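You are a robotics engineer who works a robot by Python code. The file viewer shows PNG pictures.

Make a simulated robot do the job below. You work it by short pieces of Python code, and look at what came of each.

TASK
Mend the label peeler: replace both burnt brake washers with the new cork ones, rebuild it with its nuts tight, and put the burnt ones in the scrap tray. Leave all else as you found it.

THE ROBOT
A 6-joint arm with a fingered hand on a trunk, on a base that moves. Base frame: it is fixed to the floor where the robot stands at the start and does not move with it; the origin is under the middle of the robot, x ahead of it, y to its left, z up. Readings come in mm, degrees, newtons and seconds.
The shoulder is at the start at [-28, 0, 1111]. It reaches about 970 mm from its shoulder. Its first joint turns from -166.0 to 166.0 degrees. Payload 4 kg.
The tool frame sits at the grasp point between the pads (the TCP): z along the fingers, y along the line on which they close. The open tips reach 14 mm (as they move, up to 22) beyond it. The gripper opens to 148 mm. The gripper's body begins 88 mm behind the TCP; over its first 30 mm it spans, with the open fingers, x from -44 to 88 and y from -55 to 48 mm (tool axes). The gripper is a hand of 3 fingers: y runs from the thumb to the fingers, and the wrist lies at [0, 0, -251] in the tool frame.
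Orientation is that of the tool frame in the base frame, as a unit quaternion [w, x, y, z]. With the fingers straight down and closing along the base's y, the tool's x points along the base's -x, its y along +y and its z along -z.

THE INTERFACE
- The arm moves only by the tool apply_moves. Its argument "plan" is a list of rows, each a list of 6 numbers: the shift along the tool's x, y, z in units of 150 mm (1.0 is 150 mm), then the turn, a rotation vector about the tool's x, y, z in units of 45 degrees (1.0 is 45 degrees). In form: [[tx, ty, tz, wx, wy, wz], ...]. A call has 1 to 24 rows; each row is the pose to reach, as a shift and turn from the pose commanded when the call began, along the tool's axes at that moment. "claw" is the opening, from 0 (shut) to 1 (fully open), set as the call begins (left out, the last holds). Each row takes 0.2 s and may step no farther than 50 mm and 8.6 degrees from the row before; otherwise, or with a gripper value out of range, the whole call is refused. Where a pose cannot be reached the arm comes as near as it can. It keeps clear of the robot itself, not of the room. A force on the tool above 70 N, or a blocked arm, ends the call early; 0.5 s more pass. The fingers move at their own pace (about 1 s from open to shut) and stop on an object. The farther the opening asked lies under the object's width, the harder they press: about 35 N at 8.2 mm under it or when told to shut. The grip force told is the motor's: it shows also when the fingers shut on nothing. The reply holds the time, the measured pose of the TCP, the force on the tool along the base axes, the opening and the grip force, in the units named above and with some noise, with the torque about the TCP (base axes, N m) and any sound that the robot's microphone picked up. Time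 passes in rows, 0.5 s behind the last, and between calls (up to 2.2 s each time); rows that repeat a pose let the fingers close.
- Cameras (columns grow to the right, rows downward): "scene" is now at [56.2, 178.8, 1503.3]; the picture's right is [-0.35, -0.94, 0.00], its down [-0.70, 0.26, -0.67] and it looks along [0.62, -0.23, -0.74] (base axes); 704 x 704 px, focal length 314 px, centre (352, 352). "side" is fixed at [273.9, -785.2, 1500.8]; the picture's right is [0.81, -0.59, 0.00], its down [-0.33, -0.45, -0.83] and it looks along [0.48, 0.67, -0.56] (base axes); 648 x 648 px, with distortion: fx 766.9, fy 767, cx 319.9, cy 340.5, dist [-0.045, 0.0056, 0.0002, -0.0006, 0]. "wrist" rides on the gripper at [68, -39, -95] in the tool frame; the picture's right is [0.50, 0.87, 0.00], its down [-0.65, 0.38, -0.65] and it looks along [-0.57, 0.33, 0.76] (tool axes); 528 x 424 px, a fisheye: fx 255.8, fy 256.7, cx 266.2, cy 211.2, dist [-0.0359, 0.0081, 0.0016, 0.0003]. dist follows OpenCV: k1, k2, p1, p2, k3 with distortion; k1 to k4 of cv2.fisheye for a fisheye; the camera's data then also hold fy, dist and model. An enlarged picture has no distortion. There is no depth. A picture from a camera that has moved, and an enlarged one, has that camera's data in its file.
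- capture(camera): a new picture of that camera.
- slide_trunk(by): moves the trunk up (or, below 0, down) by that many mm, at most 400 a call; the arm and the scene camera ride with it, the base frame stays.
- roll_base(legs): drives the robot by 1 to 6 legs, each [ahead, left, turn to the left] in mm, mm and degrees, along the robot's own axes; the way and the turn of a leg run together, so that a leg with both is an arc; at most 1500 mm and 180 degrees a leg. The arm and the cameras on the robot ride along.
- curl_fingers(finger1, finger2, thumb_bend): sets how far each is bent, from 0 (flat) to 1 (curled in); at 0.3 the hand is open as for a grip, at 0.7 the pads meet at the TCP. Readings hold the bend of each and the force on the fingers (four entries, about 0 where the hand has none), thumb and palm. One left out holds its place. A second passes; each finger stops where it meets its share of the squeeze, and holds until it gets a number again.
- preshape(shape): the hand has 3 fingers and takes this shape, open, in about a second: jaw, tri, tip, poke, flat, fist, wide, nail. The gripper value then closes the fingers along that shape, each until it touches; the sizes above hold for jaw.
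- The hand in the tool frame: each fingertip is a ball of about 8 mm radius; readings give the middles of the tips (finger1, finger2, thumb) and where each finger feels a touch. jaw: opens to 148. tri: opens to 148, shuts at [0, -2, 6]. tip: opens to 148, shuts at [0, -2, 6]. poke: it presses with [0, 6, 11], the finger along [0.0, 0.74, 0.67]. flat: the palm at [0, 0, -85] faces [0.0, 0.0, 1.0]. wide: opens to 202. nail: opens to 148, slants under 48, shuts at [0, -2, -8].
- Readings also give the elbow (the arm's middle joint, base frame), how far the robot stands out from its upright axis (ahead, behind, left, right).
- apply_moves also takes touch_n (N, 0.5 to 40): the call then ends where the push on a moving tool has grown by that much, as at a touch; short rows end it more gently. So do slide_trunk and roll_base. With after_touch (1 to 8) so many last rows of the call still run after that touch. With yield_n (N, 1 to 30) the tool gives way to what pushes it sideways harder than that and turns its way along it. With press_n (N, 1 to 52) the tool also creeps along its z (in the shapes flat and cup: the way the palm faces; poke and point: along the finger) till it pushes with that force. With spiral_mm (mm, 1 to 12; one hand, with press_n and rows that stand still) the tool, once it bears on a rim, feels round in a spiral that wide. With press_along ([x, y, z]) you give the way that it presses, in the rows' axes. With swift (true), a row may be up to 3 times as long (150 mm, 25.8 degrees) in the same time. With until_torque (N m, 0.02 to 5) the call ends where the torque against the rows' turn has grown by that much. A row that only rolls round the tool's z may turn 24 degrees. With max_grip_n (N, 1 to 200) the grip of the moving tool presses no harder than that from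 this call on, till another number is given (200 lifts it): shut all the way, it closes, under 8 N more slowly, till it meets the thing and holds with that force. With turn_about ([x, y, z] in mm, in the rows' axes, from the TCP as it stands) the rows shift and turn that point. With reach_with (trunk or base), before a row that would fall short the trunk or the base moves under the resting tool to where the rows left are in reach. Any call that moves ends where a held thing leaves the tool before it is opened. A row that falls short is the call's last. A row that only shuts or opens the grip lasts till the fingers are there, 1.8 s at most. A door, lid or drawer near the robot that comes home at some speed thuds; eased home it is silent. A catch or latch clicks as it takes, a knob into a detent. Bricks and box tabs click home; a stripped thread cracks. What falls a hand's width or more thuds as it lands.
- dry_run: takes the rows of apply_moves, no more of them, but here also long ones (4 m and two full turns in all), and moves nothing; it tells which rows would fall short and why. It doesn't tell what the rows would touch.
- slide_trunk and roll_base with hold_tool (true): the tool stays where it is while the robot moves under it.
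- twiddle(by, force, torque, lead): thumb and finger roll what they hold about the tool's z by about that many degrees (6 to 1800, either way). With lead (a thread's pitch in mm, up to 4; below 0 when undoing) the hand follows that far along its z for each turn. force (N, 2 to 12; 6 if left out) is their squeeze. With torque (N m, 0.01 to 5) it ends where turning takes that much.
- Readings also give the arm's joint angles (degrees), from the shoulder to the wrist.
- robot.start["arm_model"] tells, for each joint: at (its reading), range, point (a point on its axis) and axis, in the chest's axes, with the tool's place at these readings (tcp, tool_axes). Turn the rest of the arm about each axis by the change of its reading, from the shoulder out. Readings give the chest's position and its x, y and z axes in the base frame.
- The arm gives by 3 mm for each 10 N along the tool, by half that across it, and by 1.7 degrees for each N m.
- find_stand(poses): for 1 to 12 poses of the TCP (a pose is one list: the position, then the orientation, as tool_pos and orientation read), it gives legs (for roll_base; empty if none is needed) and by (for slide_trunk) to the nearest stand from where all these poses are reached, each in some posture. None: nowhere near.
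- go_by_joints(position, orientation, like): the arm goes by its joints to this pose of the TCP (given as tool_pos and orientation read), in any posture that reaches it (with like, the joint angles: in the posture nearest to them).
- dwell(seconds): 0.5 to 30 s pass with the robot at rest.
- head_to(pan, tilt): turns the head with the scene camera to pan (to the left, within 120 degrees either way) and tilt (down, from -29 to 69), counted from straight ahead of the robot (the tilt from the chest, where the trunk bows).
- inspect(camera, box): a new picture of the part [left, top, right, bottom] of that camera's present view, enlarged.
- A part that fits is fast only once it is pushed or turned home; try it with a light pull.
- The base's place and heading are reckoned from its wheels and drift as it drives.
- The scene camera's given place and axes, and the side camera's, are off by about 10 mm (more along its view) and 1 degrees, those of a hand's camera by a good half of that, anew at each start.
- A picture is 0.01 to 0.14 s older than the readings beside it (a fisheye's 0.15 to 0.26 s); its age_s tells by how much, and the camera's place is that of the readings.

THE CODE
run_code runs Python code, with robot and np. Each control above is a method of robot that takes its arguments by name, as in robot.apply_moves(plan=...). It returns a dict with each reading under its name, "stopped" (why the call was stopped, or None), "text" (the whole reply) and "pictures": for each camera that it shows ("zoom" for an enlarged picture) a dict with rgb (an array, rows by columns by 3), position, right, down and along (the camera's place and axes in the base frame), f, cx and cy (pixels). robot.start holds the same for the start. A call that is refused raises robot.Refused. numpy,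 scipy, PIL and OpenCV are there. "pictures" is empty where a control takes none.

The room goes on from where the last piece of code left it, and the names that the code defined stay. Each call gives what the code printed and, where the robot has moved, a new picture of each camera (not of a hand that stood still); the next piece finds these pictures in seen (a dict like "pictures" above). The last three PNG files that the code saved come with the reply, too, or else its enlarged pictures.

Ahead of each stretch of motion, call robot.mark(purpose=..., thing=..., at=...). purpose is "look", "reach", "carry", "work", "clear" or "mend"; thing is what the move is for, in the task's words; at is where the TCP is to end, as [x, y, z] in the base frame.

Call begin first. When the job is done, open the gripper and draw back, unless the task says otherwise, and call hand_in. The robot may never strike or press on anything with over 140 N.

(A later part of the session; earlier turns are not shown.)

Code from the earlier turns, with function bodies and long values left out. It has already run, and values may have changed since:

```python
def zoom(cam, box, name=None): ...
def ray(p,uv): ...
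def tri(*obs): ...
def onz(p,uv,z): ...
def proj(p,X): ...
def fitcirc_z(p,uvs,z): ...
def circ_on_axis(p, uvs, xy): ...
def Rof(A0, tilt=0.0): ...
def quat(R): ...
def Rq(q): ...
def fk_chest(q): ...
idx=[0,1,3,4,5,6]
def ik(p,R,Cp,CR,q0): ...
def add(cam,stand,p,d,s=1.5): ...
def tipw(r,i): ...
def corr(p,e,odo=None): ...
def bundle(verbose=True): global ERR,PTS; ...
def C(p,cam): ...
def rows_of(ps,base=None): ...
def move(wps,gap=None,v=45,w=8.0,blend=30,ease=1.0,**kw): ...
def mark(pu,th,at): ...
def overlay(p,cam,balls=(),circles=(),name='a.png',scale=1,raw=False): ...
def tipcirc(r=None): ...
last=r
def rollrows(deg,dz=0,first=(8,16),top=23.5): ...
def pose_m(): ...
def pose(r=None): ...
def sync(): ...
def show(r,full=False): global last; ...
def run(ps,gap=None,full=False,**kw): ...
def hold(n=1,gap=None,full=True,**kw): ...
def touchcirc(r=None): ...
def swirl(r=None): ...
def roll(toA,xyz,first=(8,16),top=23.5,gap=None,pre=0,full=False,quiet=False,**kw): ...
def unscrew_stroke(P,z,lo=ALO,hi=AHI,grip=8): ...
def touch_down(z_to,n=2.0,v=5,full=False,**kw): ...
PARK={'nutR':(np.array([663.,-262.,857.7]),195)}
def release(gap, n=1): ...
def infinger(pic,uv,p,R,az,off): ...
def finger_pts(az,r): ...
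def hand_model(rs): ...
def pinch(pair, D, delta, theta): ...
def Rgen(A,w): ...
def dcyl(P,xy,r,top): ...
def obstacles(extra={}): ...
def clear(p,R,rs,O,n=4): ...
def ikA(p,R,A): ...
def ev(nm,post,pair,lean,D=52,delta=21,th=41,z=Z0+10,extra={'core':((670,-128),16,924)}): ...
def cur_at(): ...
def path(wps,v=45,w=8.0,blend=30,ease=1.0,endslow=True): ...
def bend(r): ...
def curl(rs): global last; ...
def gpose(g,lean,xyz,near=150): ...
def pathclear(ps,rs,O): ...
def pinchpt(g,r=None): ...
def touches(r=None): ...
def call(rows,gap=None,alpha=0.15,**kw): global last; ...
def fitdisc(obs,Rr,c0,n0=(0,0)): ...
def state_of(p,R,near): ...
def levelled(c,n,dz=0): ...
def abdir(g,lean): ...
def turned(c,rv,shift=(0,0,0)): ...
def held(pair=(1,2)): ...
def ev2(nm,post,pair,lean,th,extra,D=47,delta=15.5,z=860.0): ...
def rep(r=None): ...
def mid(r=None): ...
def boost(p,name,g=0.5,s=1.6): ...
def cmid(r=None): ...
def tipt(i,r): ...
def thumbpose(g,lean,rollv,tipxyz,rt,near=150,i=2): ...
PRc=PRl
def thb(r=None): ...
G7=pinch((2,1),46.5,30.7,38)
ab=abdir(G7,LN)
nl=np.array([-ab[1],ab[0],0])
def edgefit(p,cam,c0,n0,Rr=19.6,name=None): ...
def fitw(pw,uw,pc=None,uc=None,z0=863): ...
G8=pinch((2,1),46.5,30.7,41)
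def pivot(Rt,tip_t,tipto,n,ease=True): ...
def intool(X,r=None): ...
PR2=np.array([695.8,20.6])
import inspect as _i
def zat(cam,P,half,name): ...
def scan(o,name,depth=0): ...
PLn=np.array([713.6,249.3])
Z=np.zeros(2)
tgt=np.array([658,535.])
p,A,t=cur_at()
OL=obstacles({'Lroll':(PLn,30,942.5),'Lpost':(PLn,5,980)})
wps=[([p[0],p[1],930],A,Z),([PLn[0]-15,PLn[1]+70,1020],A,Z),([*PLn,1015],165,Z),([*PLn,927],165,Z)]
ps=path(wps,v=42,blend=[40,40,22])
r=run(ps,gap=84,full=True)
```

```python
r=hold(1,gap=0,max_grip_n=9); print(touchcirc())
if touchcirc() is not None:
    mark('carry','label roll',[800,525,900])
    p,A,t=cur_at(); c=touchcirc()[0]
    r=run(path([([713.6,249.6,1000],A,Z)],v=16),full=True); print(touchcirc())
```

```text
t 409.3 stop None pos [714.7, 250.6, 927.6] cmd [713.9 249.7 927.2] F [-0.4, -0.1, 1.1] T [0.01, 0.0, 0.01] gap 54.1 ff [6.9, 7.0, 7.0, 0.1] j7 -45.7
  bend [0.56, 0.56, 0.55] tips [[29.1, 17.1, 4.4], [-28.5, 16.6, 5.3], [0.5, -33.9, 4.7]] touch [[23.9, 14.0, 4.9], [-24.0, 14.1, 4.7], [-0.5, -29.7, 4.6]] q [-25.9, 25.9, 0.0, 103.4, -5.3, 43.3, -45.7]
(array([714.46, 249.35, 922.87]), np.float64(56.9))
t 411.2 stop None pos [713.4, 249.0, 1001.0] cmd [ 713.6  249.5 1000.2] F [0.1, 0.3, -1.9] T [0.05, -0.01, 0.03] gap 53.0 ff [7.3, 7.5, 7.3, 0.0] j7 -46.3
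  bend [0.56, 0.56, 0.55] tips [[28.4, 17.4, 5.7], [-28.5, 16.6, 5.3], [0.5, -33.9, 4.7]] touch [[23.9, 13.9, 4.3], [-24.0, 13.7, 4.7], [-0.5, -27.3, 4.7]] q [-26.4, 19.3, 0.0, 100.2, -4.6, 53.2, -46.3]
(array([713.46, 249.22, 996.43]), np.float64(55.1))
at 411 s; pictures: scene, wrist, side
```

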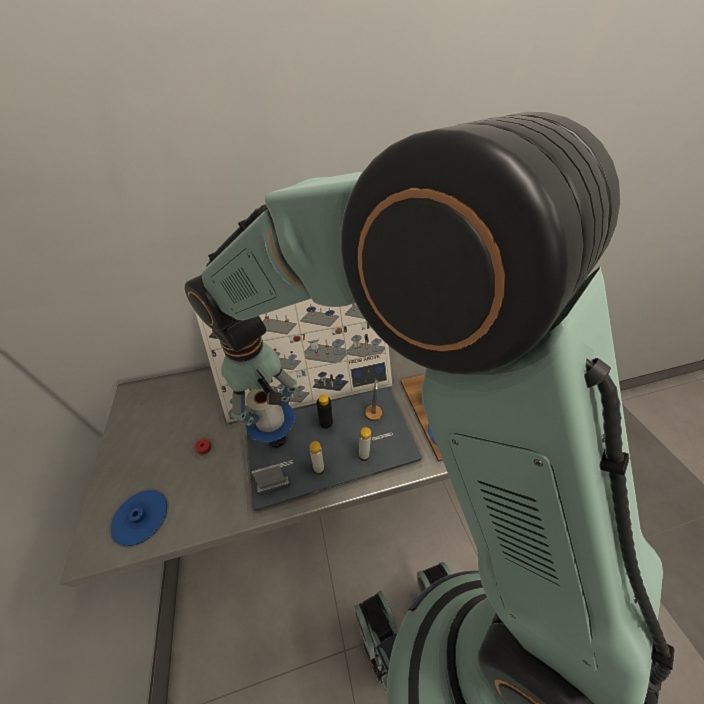

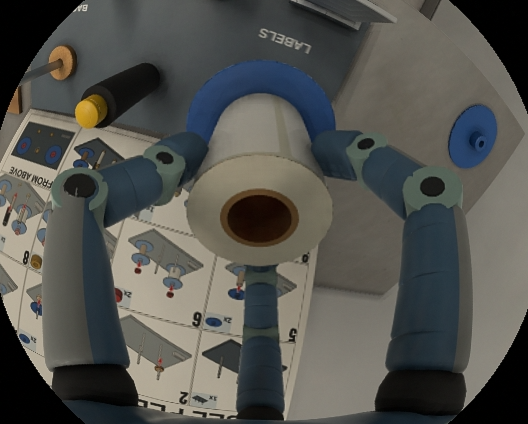

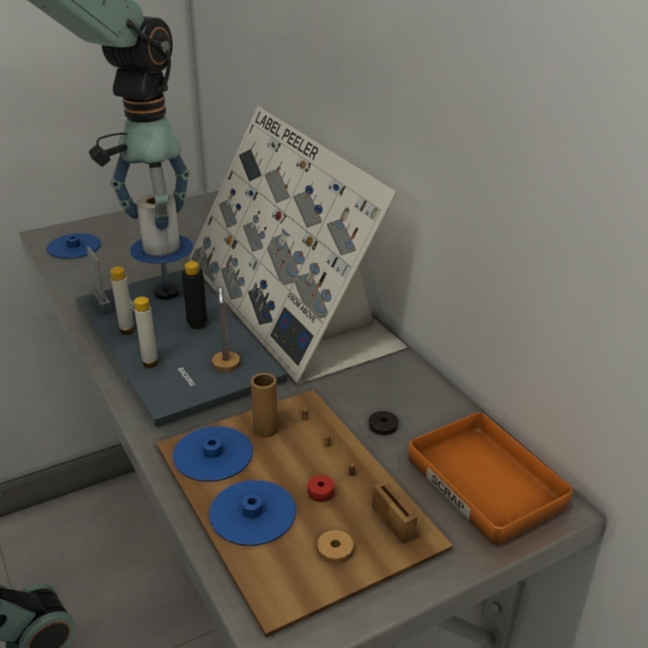

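```python
z1=zat('side',[713.4,249.3,930],54,'a.png')
z2=zat('scene',[713.4,249.3,930],45,'b.png')
z3=zat('wrist',[713.4,249.3,950],100,'c.png')
print(last['text'])
```

```text
clock: 411.2
tool_pos: [713.4, 249.0, 1001.0]
orientation: [0.001, 0.131, 0.991, 0.0]
contact_force: [0.1, 0.3, -1.9]
torque: [0.05, -0.01, 0.03]
finger_gap: 53.0
finger_force: 8.9
shape: tip
bend: [0.56, 0.56, 0.55]
finger forces: [7.3, 7.5, 0.1, 0.0, 7.3, 0.0]
fingertips: [[28.4, 17.4, 5.7], [-28.5, 16.6, 5.3], [0.5, -33.9, 4.7]]
touch: [[23.9, 13.9, 4.3], [-24.0, 13.7, 4.7], [-0.5, -27.3, 4.7]]
joint angles: [-26.4, 19.3, 0.0, 100.2, -4.6, 53.2, -46.3]
elbow: [451.0, 107.1, 1424.1]
joints allow a turn about the tool's z of: [220.0, -120.0]
trunk travel left (down, up): [-262.0, 55.0]
robot x, y, heading: [290.8, 37.5, -0.4]
stands out: [497.0, 286.0, 355.0, 260.0]
chest position: [228.8, 37.9, 1115.9]
chest axes: [[0.9895, -0.0041, -0.1447], [0.0042, 1.0, 0.0], [0.1447, -0.0006, 0.9895]]
head pan, tilt: [-20.6, 48.1]
at 411 s; pictures: a.png, b.png, c.png
```

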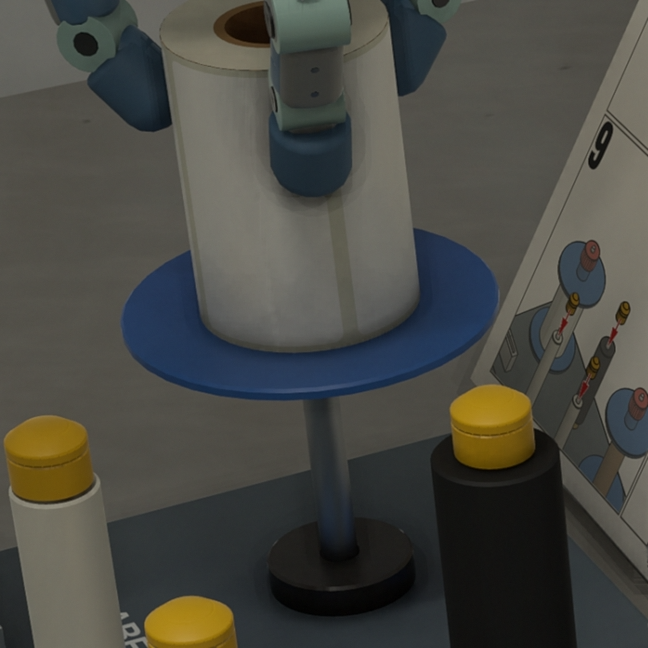

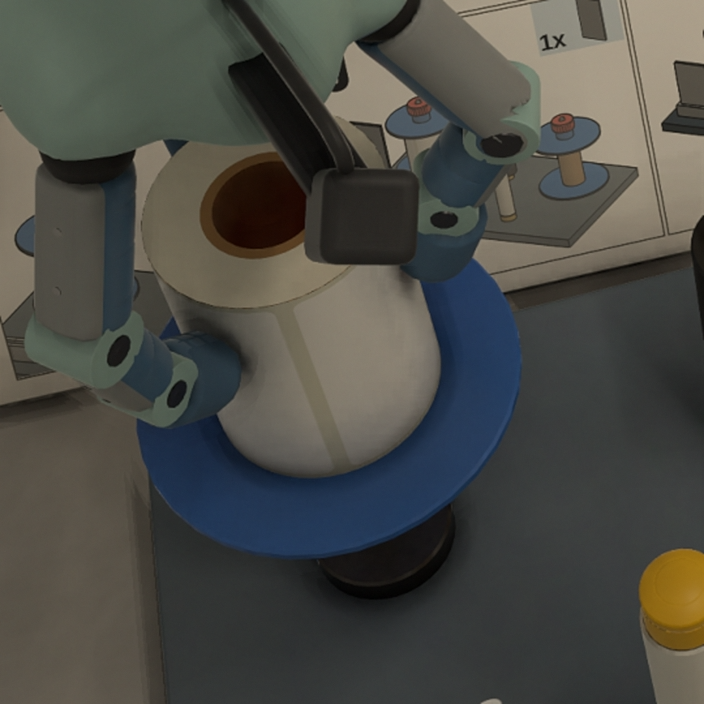

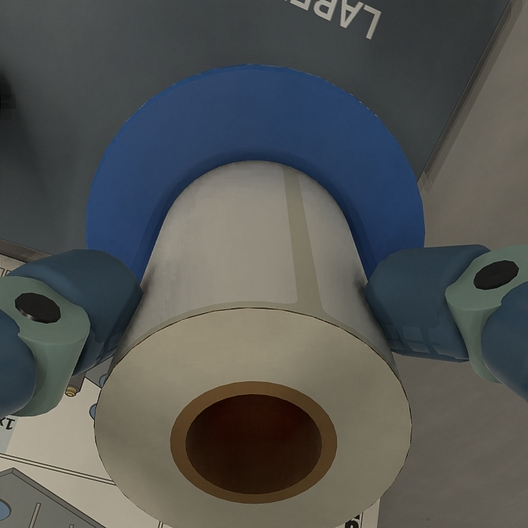

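```python
p,A,t=cur_at()
r=run(path([([713.6,249.5,1031],A,Z)],v=10),full=True); print(touchcirc())
z1b=zat('side',[713.4,249.3,960],54,'a.png')
z3b=zat('wrist',[713.4,249.3,980],100,'c.png')
```

```text
t 412.6 stop None pos [713.3, 248.6, 1029.8] cmd [ 713.6  249.5 1031. ] F [-0.2, -0.6, -2.0] T [-0.01, -0.01, 0.0] gap 52.8 ff [8.2, 8.2, 7.0, 0.0] j7 -46.5
  bend [0.56, 0.56, 0.56] tips [[28.4, 17.4, 5.7], [-28.5, 16.6, 5.3], [0.5, -33.9, 4.7]] touch [[23.4, 13.5, 4.4], [-23.4, 15.2, 5.7], [-0.7, -28.0, 5.4]] q [-26.6, 17.0, 0.0, 98.2, -4.4, 57.3, -46.5]
(array([ 713.74,  248.12, 1024.63]), np.float64(55.3))
at 413 s; pictures: scene, wrist, side, a.png, c.png
```

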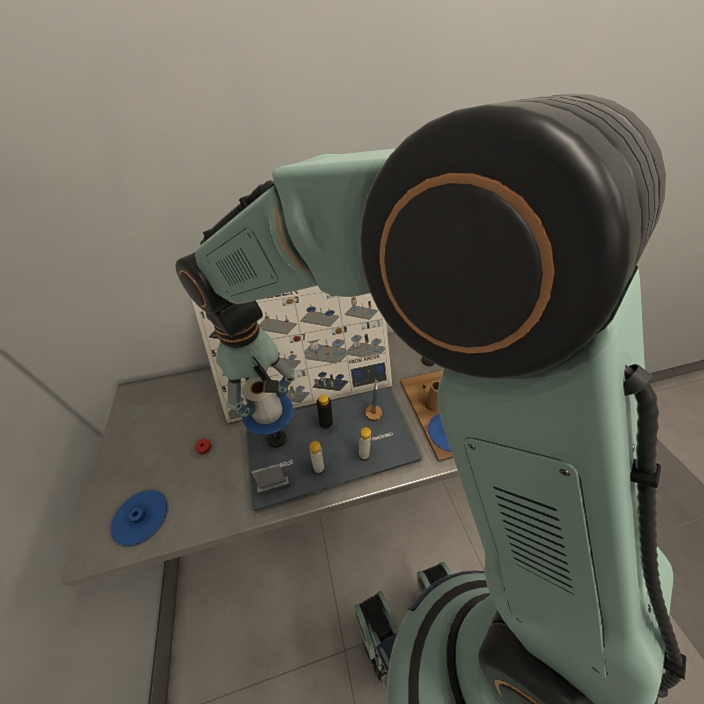

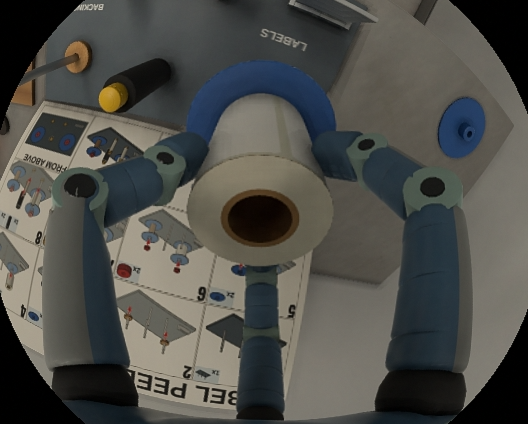

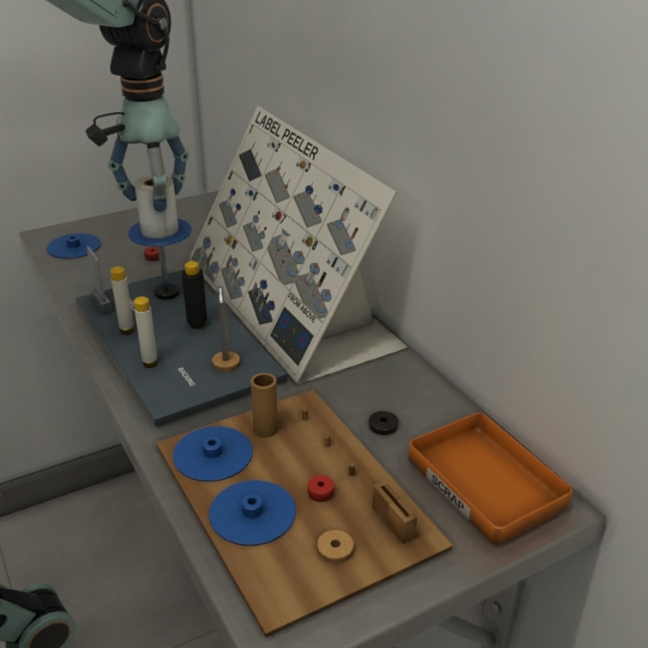

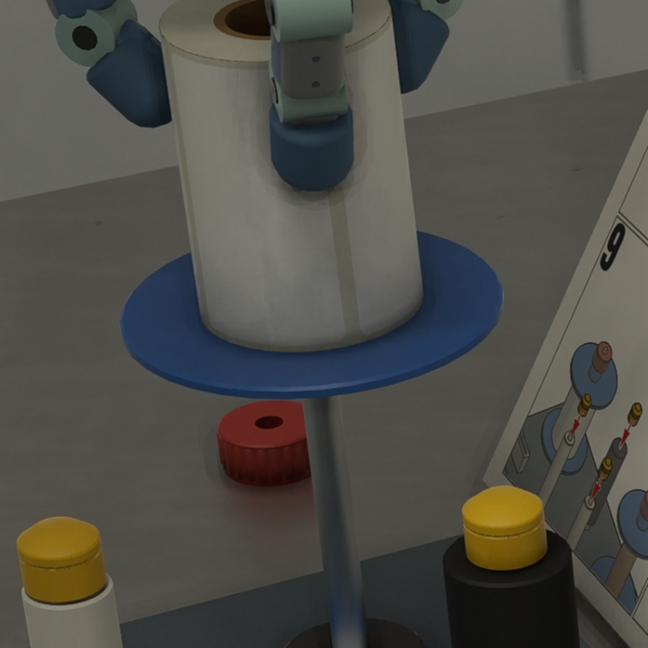

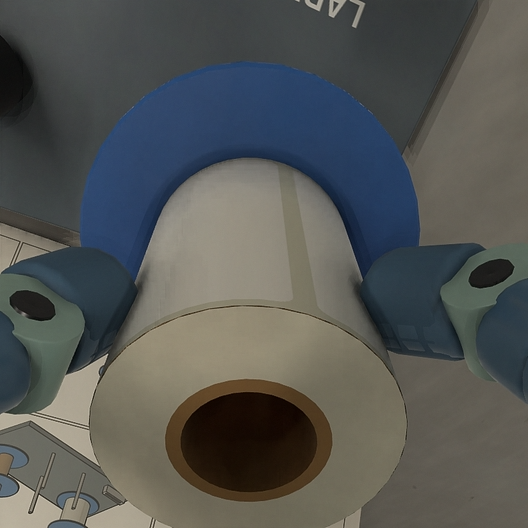

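```python
p,A,t=cur_at()
tgt=np.array([785,522.])
mark('carry','label roll with its lower flange',[*tgt,903])
wps=[([p[0],p[1],1082],A,Z),([730,370,1070],A,Z),([*tgt,965],A,Z),([*tgt,914],A,Z)]
ps=path(wps,v=24,blend=[20,50,30],ease=1.5)
print(len(ps),[q[0].round(0).tolist() for q in ps])
r=run(ps)
if not r['stopped']:
    r=touch_down(895,n=2.5,v=4,full=True); print(touchcirc())
```

```text
19 [[714.0, 250.0, 1037.0], [714.0, 250.0, 1057.0], [715.0, 257.0, 1078.0], [718.0, 280.0, 1079.0], [721.0, 304.0, 1077.0], [724.0, 327.0, 1074.0], [728.0, 350.0, 1070.0], [733.0, 373.0, 1062.0], [739.0, 394.0, 1053.0], [746.0, 413.0, 1040.0], [752.0, 432.0, 1027.0], [759.0, 451.0, 1014.0], [766.0, 470.0, 1001.0], [773.0, 489.0, 988.0], [780.0, 507.0, 974.0], [784.0, 520.0, 955.0], [785.0, 522.0, 932.0], [785.0, 522.0, 919.0], [785.0, 522.0, 914.0]]
t 416.9 stop None pos [784.4, 521.3, 915.6] cmd [784.9 521.9 914.2] F [-0.1, 0.1, -0.6] T [0.01, 0.0, 0.0] gap 52.5 ff [8.4, 8.2, 6.5, 0.0] j7 -30.8
t 418.5 stop stopped in row 5: the force on the tool changed by as much as was asked; the commanded pose now lies on the row's line, as far along as the tool got pos [784.3, 523.1, 899.1] cmd [784.8 522.1 899.1] F [0.4, -0.7, 0.0] T [-0.05, -0.04, -0.01] gap 52.4 ff [7.6, 8.6, 6.5, 0.0] j7 -30.7
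  bend [0.56, 0.56, 0.56] tips [[28.0, 17.8, 4.5], [-28.8, 17.4, 5.4], [0.1, -32.6, 6.4]] touch [[23.1, 14.8, 5.5], [-24.4, 14.5, 5.4], [-0.4, -27.6, 6.7]] q [-43.5, 66.6, 0.0, 29.8, -5.9, 77.6, -30.7]
(array([784.9 , 523.15, 893.23]), np.float64(55.6))
at 419 s; pictures: scene, wrist, side
```

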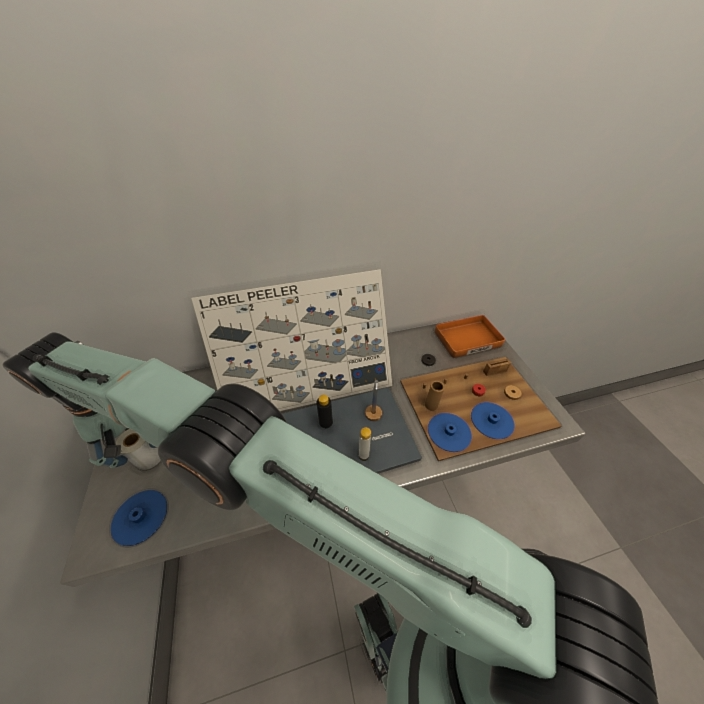

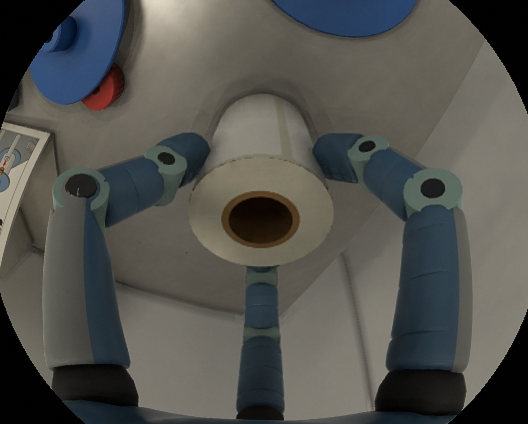

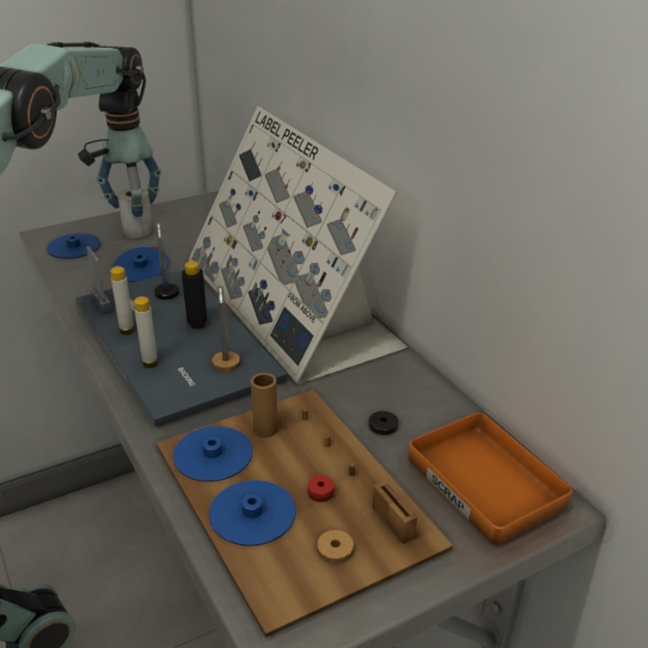

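```python
print(last['text'])
PARK['roll']=(np.array([784.6,523.1,899.1]),165)
z1=zat('side',[730,385,850],54,'a.png')
z3=zoom('wrist',[0,0,170,150],'c.png')
```

```text
clock: 418.5
tool_pos: [784.3, 523.1, 899.1]
orientation: [0.001, 0.131, 0.991, 0.0]
contact_force: [0.4, -0.7, 0.0]
torque: [-0.05, -0.04, -0.01]
finger_gap: 52.4
finger_force: 9.8
shape: tip
bend: [0.56, 0.56, 0.56]
finger forces: [7.6, 8.6, 0.0, 0.0, 6.5, 0.0]
fingertips: [[28.0, 17.8, 4.5], [-28.8, 17.4, 5.4], [0.1, -32.6, 6.4]]
touch: [[23.1, 14.8, 5.5], [-24.4, 14.5, 5.4], [-0.4, -27.6, 6.7]]
joint angles: [-43.5, 66.6, 0.0, 29.8, -5.9, 77.6, -30.7]
elbow: [534.4, 285.1, 1187.3]
joints allow a turn about the tool's z of: [200.0, -140.0]
trunk travel left (down, up): [-262.0, 55.0]
robot x, y, heading: [290.8, 37.5, -0.4]
stands out: [566.0, 286.0, 544.0, 260.0]
chest position: [228.7, 37.8, 1115.9]
chest axes: [[0.9895, -0.0041, -0.1445], [0.0042, 1.0, 0.0001], [0.1445, -0.0007, 0.9895]]
head pan, tilt: [-20.6, 48.1]
stopped in row 5: the force on the tool changed by as much as was asked; the commanded pose now lies on the row's line, as far along as the tool got
at 419 s; pictures: a.png, c.png
```

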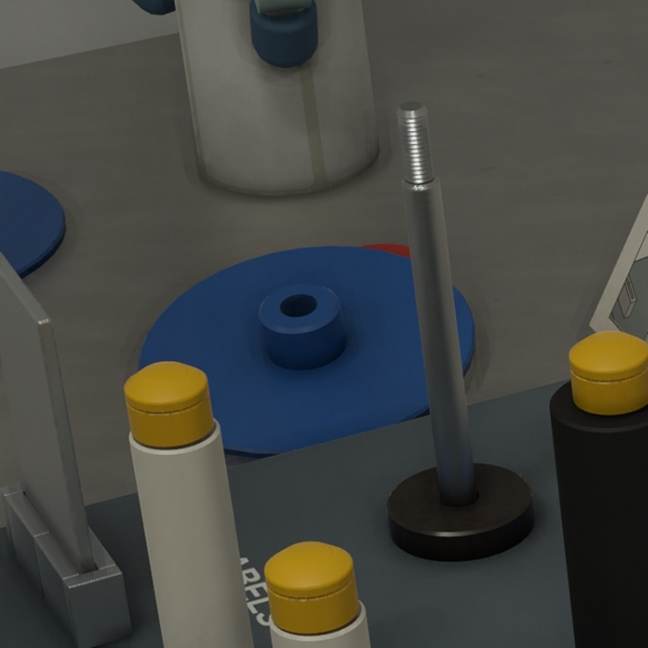

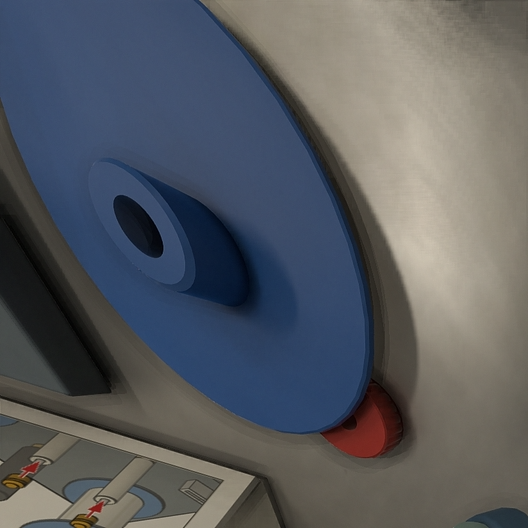

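```python
print('LN',globals().get('LN'),'ab',ab,'nl',nl,'PRc',PRc,'PR2',PR2); print(G7,G8)
print(idx)
Cp=np.array(last['chest position']); CR=np.array(last['chest axes']).T
PLc=np.array([713.6,249.3])
OL=obstacles({'Lpost':(PLc,5,980),'roll':(PARK['roll'][0][:2],30,915),'lf':((728,385),50,862),'base':((700,200),1,850)})
for lean in (40,50,55,60,90,95,100,105,110,120,130):
    a=abdir(G7,lean); out=[]
    for g,rl,dz in ((G7,-20,0),(G8,-1.3,1),(G8,5,10),(G8,5,140)):
        near=275 if lean<75 else -30
        p,A,w=thumbpose(g,lean,rl,np.r_[PLc-22*a[:2],858.7+dz],11.5,near)
        R=Rgen(A,w); out.append((round(A),clear(p,R,[75,46,11.5],{k:v for k,v in OL.items() if k not in('Lpost','base')},1)[0],ikA(p,R,A)))
    print(lean,a.round(2)); [print('   ',o) for o in out]
```

```text
LN 300 ab [ 8.66025404e-01  5.00000000e-01 -6.06535090e-17] nl [-0.5        0.8660254  0.       ] PRc [695.  19.] PR2 [695.8  20.6]
{'rA': np.float64(9.991846157426389), 'rB': np.float64(40.69184615742639), 'c': array([-17.62008625,   5.17703846,   5.5       ]), 'w': array([-28.79842054,  24.7921555 ]), 'low': np.float64(229.27530206313287), 'pair': (2, 1), 'third': 0} {'rA': np.float64(9.991846157426389), 'rB': np.float64(40.69184615742639), 'c': array([-17.62008625,   5.17703846,   5.5       ]), 'w': array([-31.07198005,  26.74943094]), 'low': np.float64(229.27530206313287), 'pair': (2, 1), 'third': 0}
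[0, 1, 3, 4, 5, 6]
40 [-0.64  0.77 -0.  ]
    (276, (-12.9, 'cam', 'card'), ([-21.0, 61.0, 55.0, 1.0, 99.0, -164.0], np.float64(0.0)))
    (270, (15.5, 'cam', 'card'), ([-27.0, 59.0, 58.0, -11.0, 96.0, -149.0], np.float64(0.0)))
    (267, (25.4, 'f0', 'K'), ([-29.0, 58.0, 60.0, -14.0, 95.0, -143.0], np.float64(0.0)))
    (267, (80.7, 'f2', 'K'), ([-30.0, 47.0, 59.0, -14.0, 107.0, -146.0], np.float64(0.0)))
50 [-0.77  0.64 -0.  ]
    (286, (-19.5, 'cam', 'card'), ([-24.0, 62.0, 53.0, -4.0, 100.0, -171.0], np.float64(0.0)))
    (280, (12.1, 'cam', 'card'), ([-30.0, 58.0, 60.0, -16.0, 94.0, -155.0], np.float64(0.0)))
    (277, (19.5, 'f0', 'K'), ([-31.0, 56.0, 63.0, -19.0, 92.0, -149.0], np.float64(0.0)))
    (277, (80.9, 'f1', 'plate'), ([-32.0, 46.0, 62.0, -20.0, 104.0, -152.0], np.float64(0.0)))
55 [-0.82  0.57 -0.  ]
    (291, (-18.5, 'cam', 'card'), ([-25.0, 61.0, 54.0, -7.0, 100.0, -172.0], np.float64(5.3)))
    (285, (11.6, 'cam', 'card'), ([-31.0, 58.0, 62.0, -18.0, 92.0, -157.0], np.float64(0.0)))
    (282, (18.3, 'f0', 'K'), ([-33.0, 56.0, 65.0, -22.0, 91.0, -151.0], np.float64(0.0)))
    (282, (79.7, 'f1', 'plate'), ([-33.0, 45.0, 64.0, -22.0, 102.0, -155.0], np.float64(0.0)))
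60 [-0.87  0.5  -0.  ]
    (296, (-17.4, 'cam', 'card'), ([-27.0, 61.0, 55.0, -10.0, 98.0, -172.0], np.float64(15.3)))
    (290, (11.8, 'cam', 'card'), ([-32.0, 57.0, 64.0, -21.0, 91.0, -160.0], np.float64(0.0)))
    (287, (18.3, 'f0', 'K'), ([-34.0, 55.0, 67.0, -24.0, 89.0, -154.0], np.float64(0.0)))
    (287, (78.6, 'f1', 'plate'), ([-35.0, 44.0, 66.0, -24.0, 100.0, -158.0], np.float64(0.0)))
90 [-1.  0. -0.]
    (-34, (-10.4, 'cam', 'card'), ([-34.0, 58.0, 63.0, -25.0, 91.0, 167.0], np.float64(0.0)))
    (-40, (28.3, 'cam', 'card'), ([-35.0, 53.0, 71.0, -31.0, 82.0, 172.0], np.float64(44.0)))
    (-43, (39.3, 'f2', 'lf'), ([-35.0, 50.0, 74.0, -31.0, 79.0, 172.0], np.float64(62.2)))
    (-43, (73.4, 'f1', 'plate'), ([-38.0, 38.0, 76.0, -33.0, 88.0, 172.0], np.float64(44.6)))
95 [-1.   -0.09 -0.  ]
    (-29, (-5.3, 'cam', 'card'), ([-35.0, 57.0, 66.0, -28.0, 88.0, 165.0], np.float64(0.0)))
    (-35, (29.5, 'f2', 'lf'), ([-37.0, 51.0, 75.0, -33.0, 78.0, 172.0], np.float64(38.8)))
    (-38, (35.6, 'f2', 'lf'), ([-36.0, 49.0, 78.0, -34.0, 75.0, 172.0], np.float64(56.9)))
    (-38, (72.9, 'f1', 'plate'), ([-39.0, 36.0, 80.0, -35.0, 85.0, 172.0], np.float64(38.1)))
100 [-0.98 -0.17 -0.  ]
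    (-24, (0.5, 'cam', 'card'), ([-36.0, 56.0, 68.0, -30.0, 86.0, 163.0], np.float64(0.0)))
    (-30, (25.9, 'f2', 'lf'), ([-38.0, 50.0, 79.0, -36.0, 75.0, 172.0], np.float64(34.2)))
    (-33, (32.3, 'f2', 'lf'), ([-37.0, 47.0, 81.0, -36.0, 72.0, 172.0], np.float64(52.2)))
    (-33, (72.6, 'f1', 'plate'), ([-40.0, 34.0, 83.0, -38.0, 81.0, 172.0], np.float64(32.1)))
105 [-0.97 -0.26 -0.  ]
    (-19, (7.0, 'cam', 'card'), ([-37.0, 54.0, 71.0, -33.0, 84.0, 161.0], np.float64(0.0)))
    (-25, (22.9, 'f2', 'lf'), ([-39.0, 48.0, 82.0, -39.0, 72.0, 172.0], np.float64(30.2)))
    (-28, (29.6, 'f2', 'lf'), ([-38.0, 45.0, 85.0, -39.0, 69.0, 172.0], np.float64(48.0)))
    (-28, (72.6, 'f1', 'plate'), ([-41.0, 32.0, 87.0, -40.0, 78.0, 172.0], np.float64(26.5)))
110 [-0.94 -0.34 -0.  ]
    (-14, (14.3, 'cam', 'card'), ([-38.0, 53.0, 74.0, -35.0, 81.0, 160.0], np.float64(0.0)))
    (-20, (20.4, 'f2', 'lf'), ([-40.0, 47.0, 86.0, -42.0, 69.0, 172.0], np.float64(26.9)))
    (-23, (27.4, 'f2', 'lf'), ([-39.0, 44.0, 88.0, -42.0, 66.0, 172.0], np.float64(44.3)))
    (-23, (72.7, 'f1', 'plate'), ([-42.0, 30.0, 91.0, -43.0, 74.0, 172.0], np.float64(21.5)))
120 [-0.87 -0.5  -0.  ]
    (-4, (12.0, 'f2', 'lf'), ([-40.0, 50.0, 81.0, -40.0, 75.0, 157.0], np.float64(0.0)))
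    (-10, (16.9, 'f2', 'lf'), ([-41.0, 44.0, 93.0, -48.0, 62.0, 172.0], np.float64(22.0)))
    (-13, (21.4, 'palm', 'plate'), ([-40.0, 41.0, 95.0, -48.0, 59.0, 172.0], np.float64(38.6)))
    (-13, (74.1, 'f1', 'W1'), ([-44.0, 27.0, 99.0, -49.0, 67.0, 172.0], np.float64(13.0)))
130 [-0.77 -0.64 -0.  ]
    (6, (10.6, 'f2', 'lf'), ([-42.0, 48.0, 87.0, -46.0, 70.0, 155.0], np.float64(0.0)))
    (0, (16.4, 'f2', 'lf'), ([-42.0, 41.0, 99.0, -56.0, 56.0, 172.0], np.float64(19.3)))
    (-3, (13.3, 'palm', 'plate'), ([-41.0, 38.0, 102.0, -55.0, 53.0, 172.0], np.float64(34.9)))
    (-3, (71.3, 'f1', 'W1'), ([-45.0, 23.0, 106.0, -56.0, 60.0, 172.0], np.float64(6.3)))
at 419 s; pictures: none, as the robot has not moved
```

```python
print(robot.start['arm_model'])
# fit the fallen flange
pts=np.array([(139,365),(160,315),(200,281),(260,256),(330,246),(400,252),(450,281),(475,330),(465,375),(430,413),(260,454),(225,450)],float)
f=fitdisc([(C(z1,'side'),pts)],50,[728,385,845]); print(f)
def thumbposeM(g,lean,rollv,tipxyz,rt,near=150,i=2):
    # roll defined so that negative lowers the thumb side for either pair
    return thumbpose(g,lean,rollv,tipxyz,rt,near,i)
G7m=pinch((2,0),46.5,30.7,38); G8m=pinch((2,0),46.5,30.7,41)
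def lows(p,R,rs): return {k:round(float((P@R.T+p)[:,2].min()-r),0) for k,(P,r) in hand_model(rs).items() if k in('palm','cam')}
O2={k:v for k,v in OL.items() if k not in('Lpost','base')}
for nm,(ga,gb),rs in (('21',(G7,G8),[75,46,11.5]),('20',(G7m,G8m),[46,75,11.5])):
    for lean in range(0,360,10):
        a=abdir(ga,lean); out=[]
        for g,rl,dz in ((ga,-20,0),(gb,-1.3,1),(gb,5,10)):
            p,A,w=thumbpose(g,lean,rl,np.r_[PLc-22*a[:2],858.7+dz],11.5,120)
            R=Rgen(A,w); out.append((round(A),clear(p,R,rs,O2,1)[0],lows(p,R,rs)))
        if min(o[1][0] for o in out)>-3: print(nm,lean,out)
```

```text
{'at': [40.23, 2.98, 0.0, 102.04, 5.78, 68.69, -132.05], 'range': [[-164.0, 164.0], [-84.0, 118.0], [0.0, 0.0], [2.0, 147.0], [-164.0, 164.0], [-115.0, 115.0], [-172.0, 172.0]], 'point': [[30.0, 0.0, -167.5], [30.0, 0.0, 0.0], [34.5, -3.8, 112.2], [73.8, -37.1, 371.9], [162.9, -112.4, 380.0], [336.2, -259.0, 319.1], [346.3, -259.0, 249.8]], 'axis': [[0.0, 0.0, -1.0], [0.6459, 0.7634, 0.0], [0.0, 0.0, 0.0], [0.6459, 0.7634, 0.0], [0.7374, -0.6238, -0.2591], [0.6625, 0.7427, 0.0972], [0.1452, 0.0, -0.9894]], 'slides': [False, False, False, False, False, False, False], 'tcp': [372.6, -259.0, 71.1], 'tool_axes': [[-0.9894, -0.0002, -0.1452], [-0.0002, 1.0, 0.0], [0.1452, 0.0, -0.9894]]}
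(array([725. , 379.4, 844.4]), array([-0.108, -0.151,  0.983]), np.float64(10.7), 0.44)
21 100 [(-24, (0.5, 'cam', 'card'), {'palm': 899.0, 'cam': 907.0}), (-30, (25.9, 'f2', 'lf'), {'palm': 899.0, 'cam': 936.0}), (-33, (32.3, 'f2', 'lf'), {'palm': 907.0, 'cam': 952.0})]
21 110 [(-14, (14.3, 'cam', 'card'), {'palm': 899.0, 'cam': 907.0}), (-20, (20.4, 'f2', 'lf'), {'palm': 899.0, 'cam': 936.0}), (-23, (27.4, 'f2', 'lf'), {'palm': 907.0, 'cam': 952.0})]
21 120 [(-4, (12.0, 'f2', 'lf'), {'palm': 899.0, 'cam': 907.0}), (-10, (16.9, 'f2', 'lf'), {'palm': 899.0, 'cam': 936.0}), (-13, (21.4, 'palm', 'plate'), {'palm': 907.0, 'cam': 952.0})]
21 130 [(6, (10.6, 'f2', 'lf'), {'palm': 899.0, 'cam': 907.0}), (0, (16.4, 'f2', 'lf'), {'palm': 899.0, 'cam': 936.0}), (-3, (13.3, 'palm', 'plate'), {'palm': 907.0, 'cam': 952.0})]
21 140 [(16, (12.4, 'f2', 'lf'), {'palm': 899.0, 'cam': 907.0}), (10, (8.3, 'palm', 'plate'), {'palm': 899.0, 'cam': 936.0}), (7, (2.7, 'palm', 'plate'), {'palm': 907.0, 'cam': 952.0})]
21 150 [(26, (17.7, 'f2', 'lf'), {'palm': 899.0, 'cam': 907.0}), (20, (-1.2, 'palm', 'plate'), {'palm': 899.0, 'cam': 936.0}), (17, (-2.2, 'palm', 'plate'), {'palm': 907.0, 'cam': 952.0})]
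20 50 [(-6, (12.7, 'f2', 'lf'), {'palm': 899.0, 'cam': 890.0}), (0, (10.3, 'cam', 'card'), {'palm': 899.0, 'cam': 875.0}), (3, (10.1, 'cam', 'card'), {'palm': 907.0, 'cam': 880.0})]
20 60 [(4, (18.1, 'f2', 'lf'), {'palm': 899.0, 'cam': 890.0}), (10, (18.0, 'cam', 'lf'), {'palm': 899.0, 'cam': 875.0}), (13, (24.1, 'cam', 'lf'), {'palm': 907.0, 'cam': 880.0})]
20 70 [(14, (18.3, 'f1', 'W1'), {'palm': 899.0, 'cam': 890.0}), (20, (13.3, 'cam', 'lf'), {'palm': 899.0, 'cam': 875.0}), (23, (18.3, 'cam', 'lf'), {'palm': 907.0, 'cam': 880.0})]
20 80 [(24, (16.6, 'palm', 'plate'), {'palm': 899.0, 'cam': 890.0}), (30, (13.3, 'cam', 'lf'), {'palm': 899.0, 'cam': 875.0}), (33, (18.3, 'cam', 'lf'), {'palm': 907.0, 'cam': 880.0})]
20 90 [(34, (2.0, 'palm', 'plate'), {'palm': 899.0, 'cam': 890.0}), (40, (13.3, 'cam', 'lf'), {'palm': 899.0, 'cam': 875.0}), (43, (18.3, 'cam', 'lf'), {'palm': 907.0, 'cam': 880.0})]
20 100 [(44, (-2.1, 'palm', 'plate'), {'palm': 899.0, 'cam': 890.0}), (50, (13.3, 'cam', 'lf'), {'palm': 899.0, 'cam': 875.0}), (53, (18.3, 'cam', 'lf'), {'palm': 907.0, 'cam': 880.0})]
at 419 s; pictures: none, as the robot has not moved
```

```python
LN=63; FB=0
ab=abdir(G7m,LN); ab[2]=0; nl=np.array([-ab[1],ab[0],0]); PRc=PLc.copy(); print(ab,nl)
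def thb(r=None):
    r=r or last; d=tipw(r,2)-np.r_[PRc,0]; e=tipw(r,FB)-np.r_[PRc,0]; print('   thumb ab %.1f nl %.1f z %.1f | fB ab %.1f nl %.1f z %.1f'%(d@ab,d@nl,d[2],e@ab,e@nl,e[2]))
def mid(r=None):
    r=r or last; a=tipw(r,2); b=tipw(r,FB); m=(a+b)/2; d=m-np.r_[PRc,0]
    print('   mid ab %.1f nl %.1f z %.1f |AB| %.1f dz(fB-th) %.1f'%(d@ab,d@nl,m[2],np.linalg.norm(a-b),b[2]-a[2])); return m
def cmid(r=None):
    T,tp=touches(r)
    if not T or T[FB] is None or T[2] is None: print('   no pair contact'); return None
    a,b=np.array(T[2]),np.array(T[FB]); m=(a+b)/2; d=m-np.r_[PRc,0]
    print('   contacts mid ab %.1f nl %.1f z %.1f width %.1f dz %.1f'%(d@ab,d@nl,m[2],np.linalg.norm(a-b),b[2]-a[2])); return m
O3=obstacles({'Lpost':(PLc,5,980),'roll':(PARK['roll'][0][:2],30,915),'lf':((725,379.4),50,856),'lfhub':((723.5,377),13,863)})
for g,rl,d,dz in [(G7m,-20,28.5,z) for z in (0,30,60,90,120,150)]+[(G7m,-20,20,0),(G7m,-20,20,9),(G8m,-1.3,20,1),(G8m,-1.3,23,18),(G8m,5,22,10),(G8m,5,22,60),(G8m,5,22,140)]:
    p,A,w=thumbpose(g,LN,rl,np.r_[PLc-d*ab[:2],858.7+dz],11.5,20); R=Rgen(A,w)
    print(rl,d,dz,round(A),p.round(0),clear(p,R,[46,75,11.5],O3,4),ikA(p,R,A))
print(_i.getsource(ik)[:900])
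```

```text
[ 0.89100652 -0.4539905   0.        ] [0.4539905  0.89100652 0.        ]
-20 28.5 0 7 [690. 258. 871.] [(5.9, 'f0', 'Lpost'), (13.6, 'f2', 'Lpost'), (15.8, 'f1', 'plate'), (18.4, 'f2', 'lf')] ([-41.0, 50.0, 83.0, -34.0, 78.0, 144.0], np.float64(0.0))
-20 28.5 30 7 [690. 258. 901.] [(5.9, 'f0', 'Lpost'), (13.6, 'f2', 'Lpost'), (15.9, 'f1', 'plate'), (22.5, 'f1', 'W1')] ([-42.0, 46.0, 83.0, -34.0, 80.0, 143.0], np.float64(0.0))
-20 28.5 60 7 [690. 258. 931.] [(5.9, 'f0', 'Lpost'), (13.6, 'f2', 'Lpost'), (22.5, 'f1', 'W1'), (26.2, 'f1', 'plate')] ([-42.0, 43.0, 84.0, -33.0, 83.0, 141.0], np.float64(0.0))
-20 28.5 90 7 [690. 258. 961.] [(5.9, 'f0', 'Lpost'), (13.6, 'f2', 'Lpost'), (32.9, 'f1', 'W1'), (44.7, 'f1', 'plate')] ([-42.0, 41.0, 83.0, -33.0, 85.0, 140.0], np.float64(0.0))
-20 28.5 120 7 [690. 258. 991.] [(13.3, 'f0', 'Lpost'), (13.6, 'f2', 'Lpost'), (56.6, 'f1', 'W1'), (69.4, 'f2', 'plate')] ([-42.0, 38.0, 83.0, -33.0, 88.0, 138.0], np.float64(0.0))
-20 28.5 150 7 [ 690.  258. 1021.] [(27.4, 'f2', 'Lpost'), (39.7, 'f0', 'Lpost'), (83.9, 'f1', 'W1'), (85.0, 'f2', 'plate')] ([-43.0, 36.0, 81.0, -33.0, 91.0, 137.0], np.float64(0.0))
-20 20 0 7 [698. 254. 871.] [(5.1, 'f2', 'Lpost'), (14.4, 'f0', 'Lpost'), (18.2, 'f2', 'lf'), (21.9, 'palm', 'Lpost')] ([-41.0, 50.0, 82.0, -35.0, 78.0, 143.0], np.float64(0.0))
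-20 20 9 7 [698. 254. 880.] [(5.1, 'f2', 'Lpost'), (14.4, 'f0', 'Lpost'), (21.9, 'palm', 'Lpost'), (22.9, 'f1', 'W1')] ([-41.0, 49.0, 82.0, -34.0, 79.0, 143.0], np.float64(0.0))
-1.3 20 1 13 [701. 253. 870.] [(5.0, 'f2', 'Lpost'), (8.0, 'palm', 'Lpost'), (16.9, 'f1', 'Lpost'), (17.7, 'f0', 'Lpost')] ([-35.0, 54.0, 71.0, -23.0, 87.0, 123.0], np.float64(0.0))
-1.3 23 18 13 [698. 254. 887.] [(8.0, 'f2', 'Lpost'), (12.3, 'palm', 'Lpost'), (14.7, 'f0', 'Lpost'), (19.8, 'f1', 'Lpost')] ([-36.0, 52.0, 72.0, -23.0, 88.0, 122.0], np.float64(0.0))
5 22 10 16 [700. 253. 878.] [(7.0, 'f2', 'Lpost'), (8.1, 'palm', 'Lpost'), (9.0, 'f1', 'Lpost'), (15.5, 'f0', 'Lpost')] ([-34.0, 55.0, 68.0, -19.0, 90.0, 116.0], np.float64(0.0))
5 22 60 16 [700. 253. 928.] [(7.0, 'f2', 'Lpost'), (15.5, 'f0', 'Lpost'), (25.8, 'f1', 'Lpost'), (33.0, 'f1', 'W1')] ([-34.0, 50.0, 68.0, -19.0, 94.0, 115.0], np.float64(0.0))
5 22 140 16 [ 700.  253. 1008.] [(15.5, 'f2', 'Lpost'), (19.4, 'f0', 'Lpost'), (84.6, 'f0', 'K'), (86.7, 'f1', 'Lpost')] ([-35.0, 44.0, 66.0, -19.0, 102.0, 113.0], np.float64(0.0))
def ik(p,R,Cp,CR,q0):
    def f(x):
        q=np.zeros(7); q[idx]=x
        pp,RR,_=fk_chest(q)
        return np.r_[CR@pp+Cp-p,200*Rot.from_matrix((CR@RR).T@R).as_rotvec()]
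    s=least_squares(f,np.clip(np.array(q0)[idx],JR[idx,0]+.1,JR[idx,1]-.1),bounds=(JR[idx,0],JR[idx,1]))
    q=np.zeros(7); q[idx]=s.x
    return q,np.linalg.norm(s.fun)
at 419 s; pictures: none, as the robot has not moved
```

```python
mark('clear','label roll',[785,522,960])
r=release(84); show(r)
p,A,t=cur_at()
H=thumbpose(G7m,LN,-20,np.r_[PLc-28.5*ab[:2],858.7+150],11.5,20)
wps=[([p[0],p[1],985],A-12,Z),H]
ps=path(wps,v=40,w=8.2,blend=35)
O4=dict(O3); O4['wall']=lambda P:640-P[:,1]
print(len(ps),pathclear(ps[2:],[50,50,50],O4))
mark('reach','left burnt washer',np.r_[H[0][:2],871])
r=run(ps,gap=84)
if not r['stopped']:
    r=curl([47,75,10]); thb()
```

```text
t 419.8 stop None pos [784.3, 523.2, 899.1] cmd [784.7 522.2 899.1] F [0.0, -0.8, 0.1] T [-0.01, 0.02, 0.01] gap 83.9 ff [0.0, 0.0, 0.0, 0.1] j7 -30.7
22 (36.7, 'f2', 'Lpost', 19)
t 424.7 stop None pos [691.4, 257.6, 1020.4] cmd [ 690.2  257.7 1020.6] F [0.8, -0.6, 0.3] T [-0.02, 0.04, 0.03] gap 83.9 ff [0.0, 0.0, 0.0, 0.0] j7 136.6
t 425.9 stop None pos [691.5, 257.7, 1020.4] cmd [ 690.2  257.7 1020.6] F [0.0, -0.2, 0.0] T [0.01, 0.0, 0.0] gap 58.0 ff [0.0, 0.1, 0.0, 0.1] j7 136.6
  bend [0.48, 0.39, 0.59] tips [[42.8, 24.1, 5.8], [-57.0, 33.2, 5.7], [-0.2, -35.0, 9.7]] touch None q [-42.7, 35.7, 0.0, 81.6, -32.7, 91.2, 136.6]
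  r [49.1 66.  35. ]
   thumb ab -37.0 nl 12.2 z 990.1 | fB ab 25.3 nl 1.7 z 1026.9
at 426 s; pictures: scene, wrist, side
```

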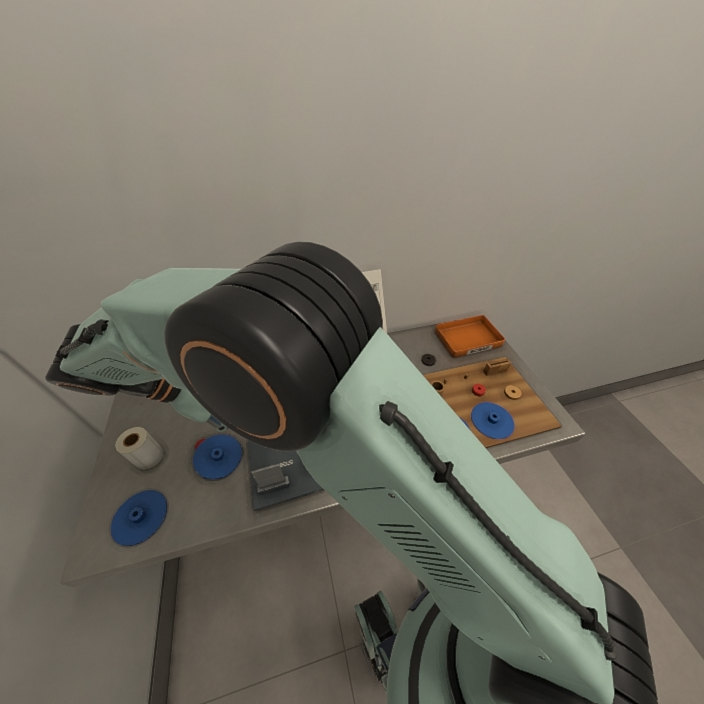

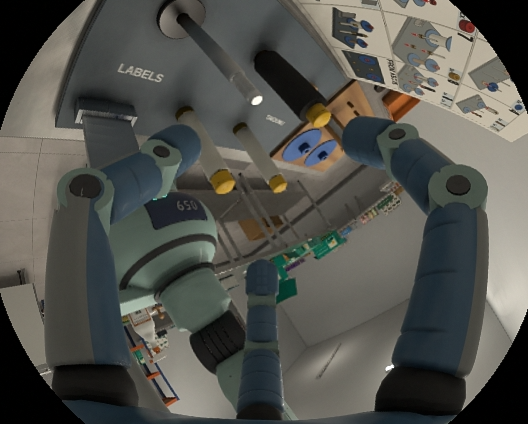

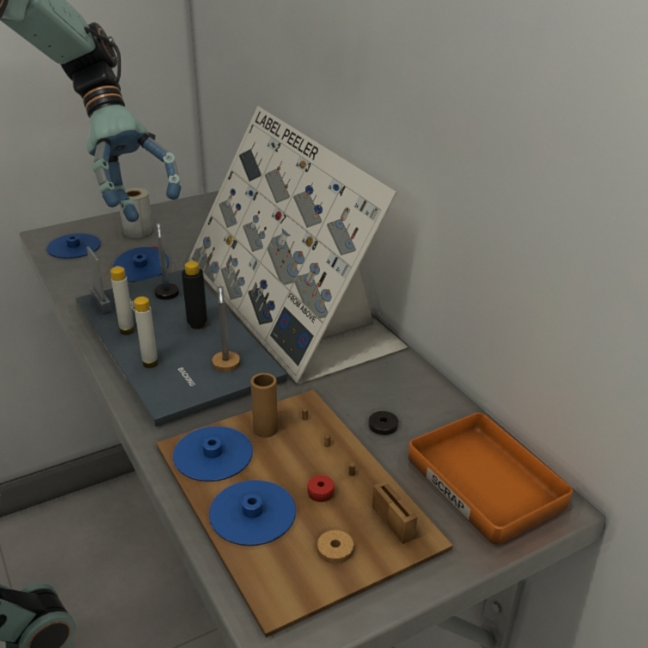

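```python
W=thumbpose(G7m,LN,-20,np.r_[PLc-29*ab[:2],858.7+18],11.5,20)
ps=path([W],v=15)
print(len(ps),pathclear(ps,[47,68,25],O3))
r=run(ps,full=True); thb()
zw=zat('wrist',[*PLc,858],80,'a.png')
zs=zat('side',[*PLc,880],54,'b.png')
```

```text
11 (6.3, 'f0', 'Lpost', 10)
t 428.4 stop None pos [690.3, 258.4, 889.0] cmd [689.6 258.  888.7] F [0.3, 0.4, -0.1] T [0.01, 0.02, 0.0] gap 40.7 ff [0.0, 0.0, 0.1, 0.0] j7 143.3
  bend [0.48, 0.33, 0.68] tips [[42.8, 24.1, 5.8], [-66.0, 38.1, 6.4], [-0.2, -12.4, 5.7]] touch None q [-41.5, 47.6, 0.0, 83.4, -34.0, 79.2, 143.3]
   thumb ab -29.2 nl 1.3 z 876.6 | fB ab 24.0 nl 1.7 z 895.5
at 428 s; pictures: scene, wrist, side, a.png, b.png
```

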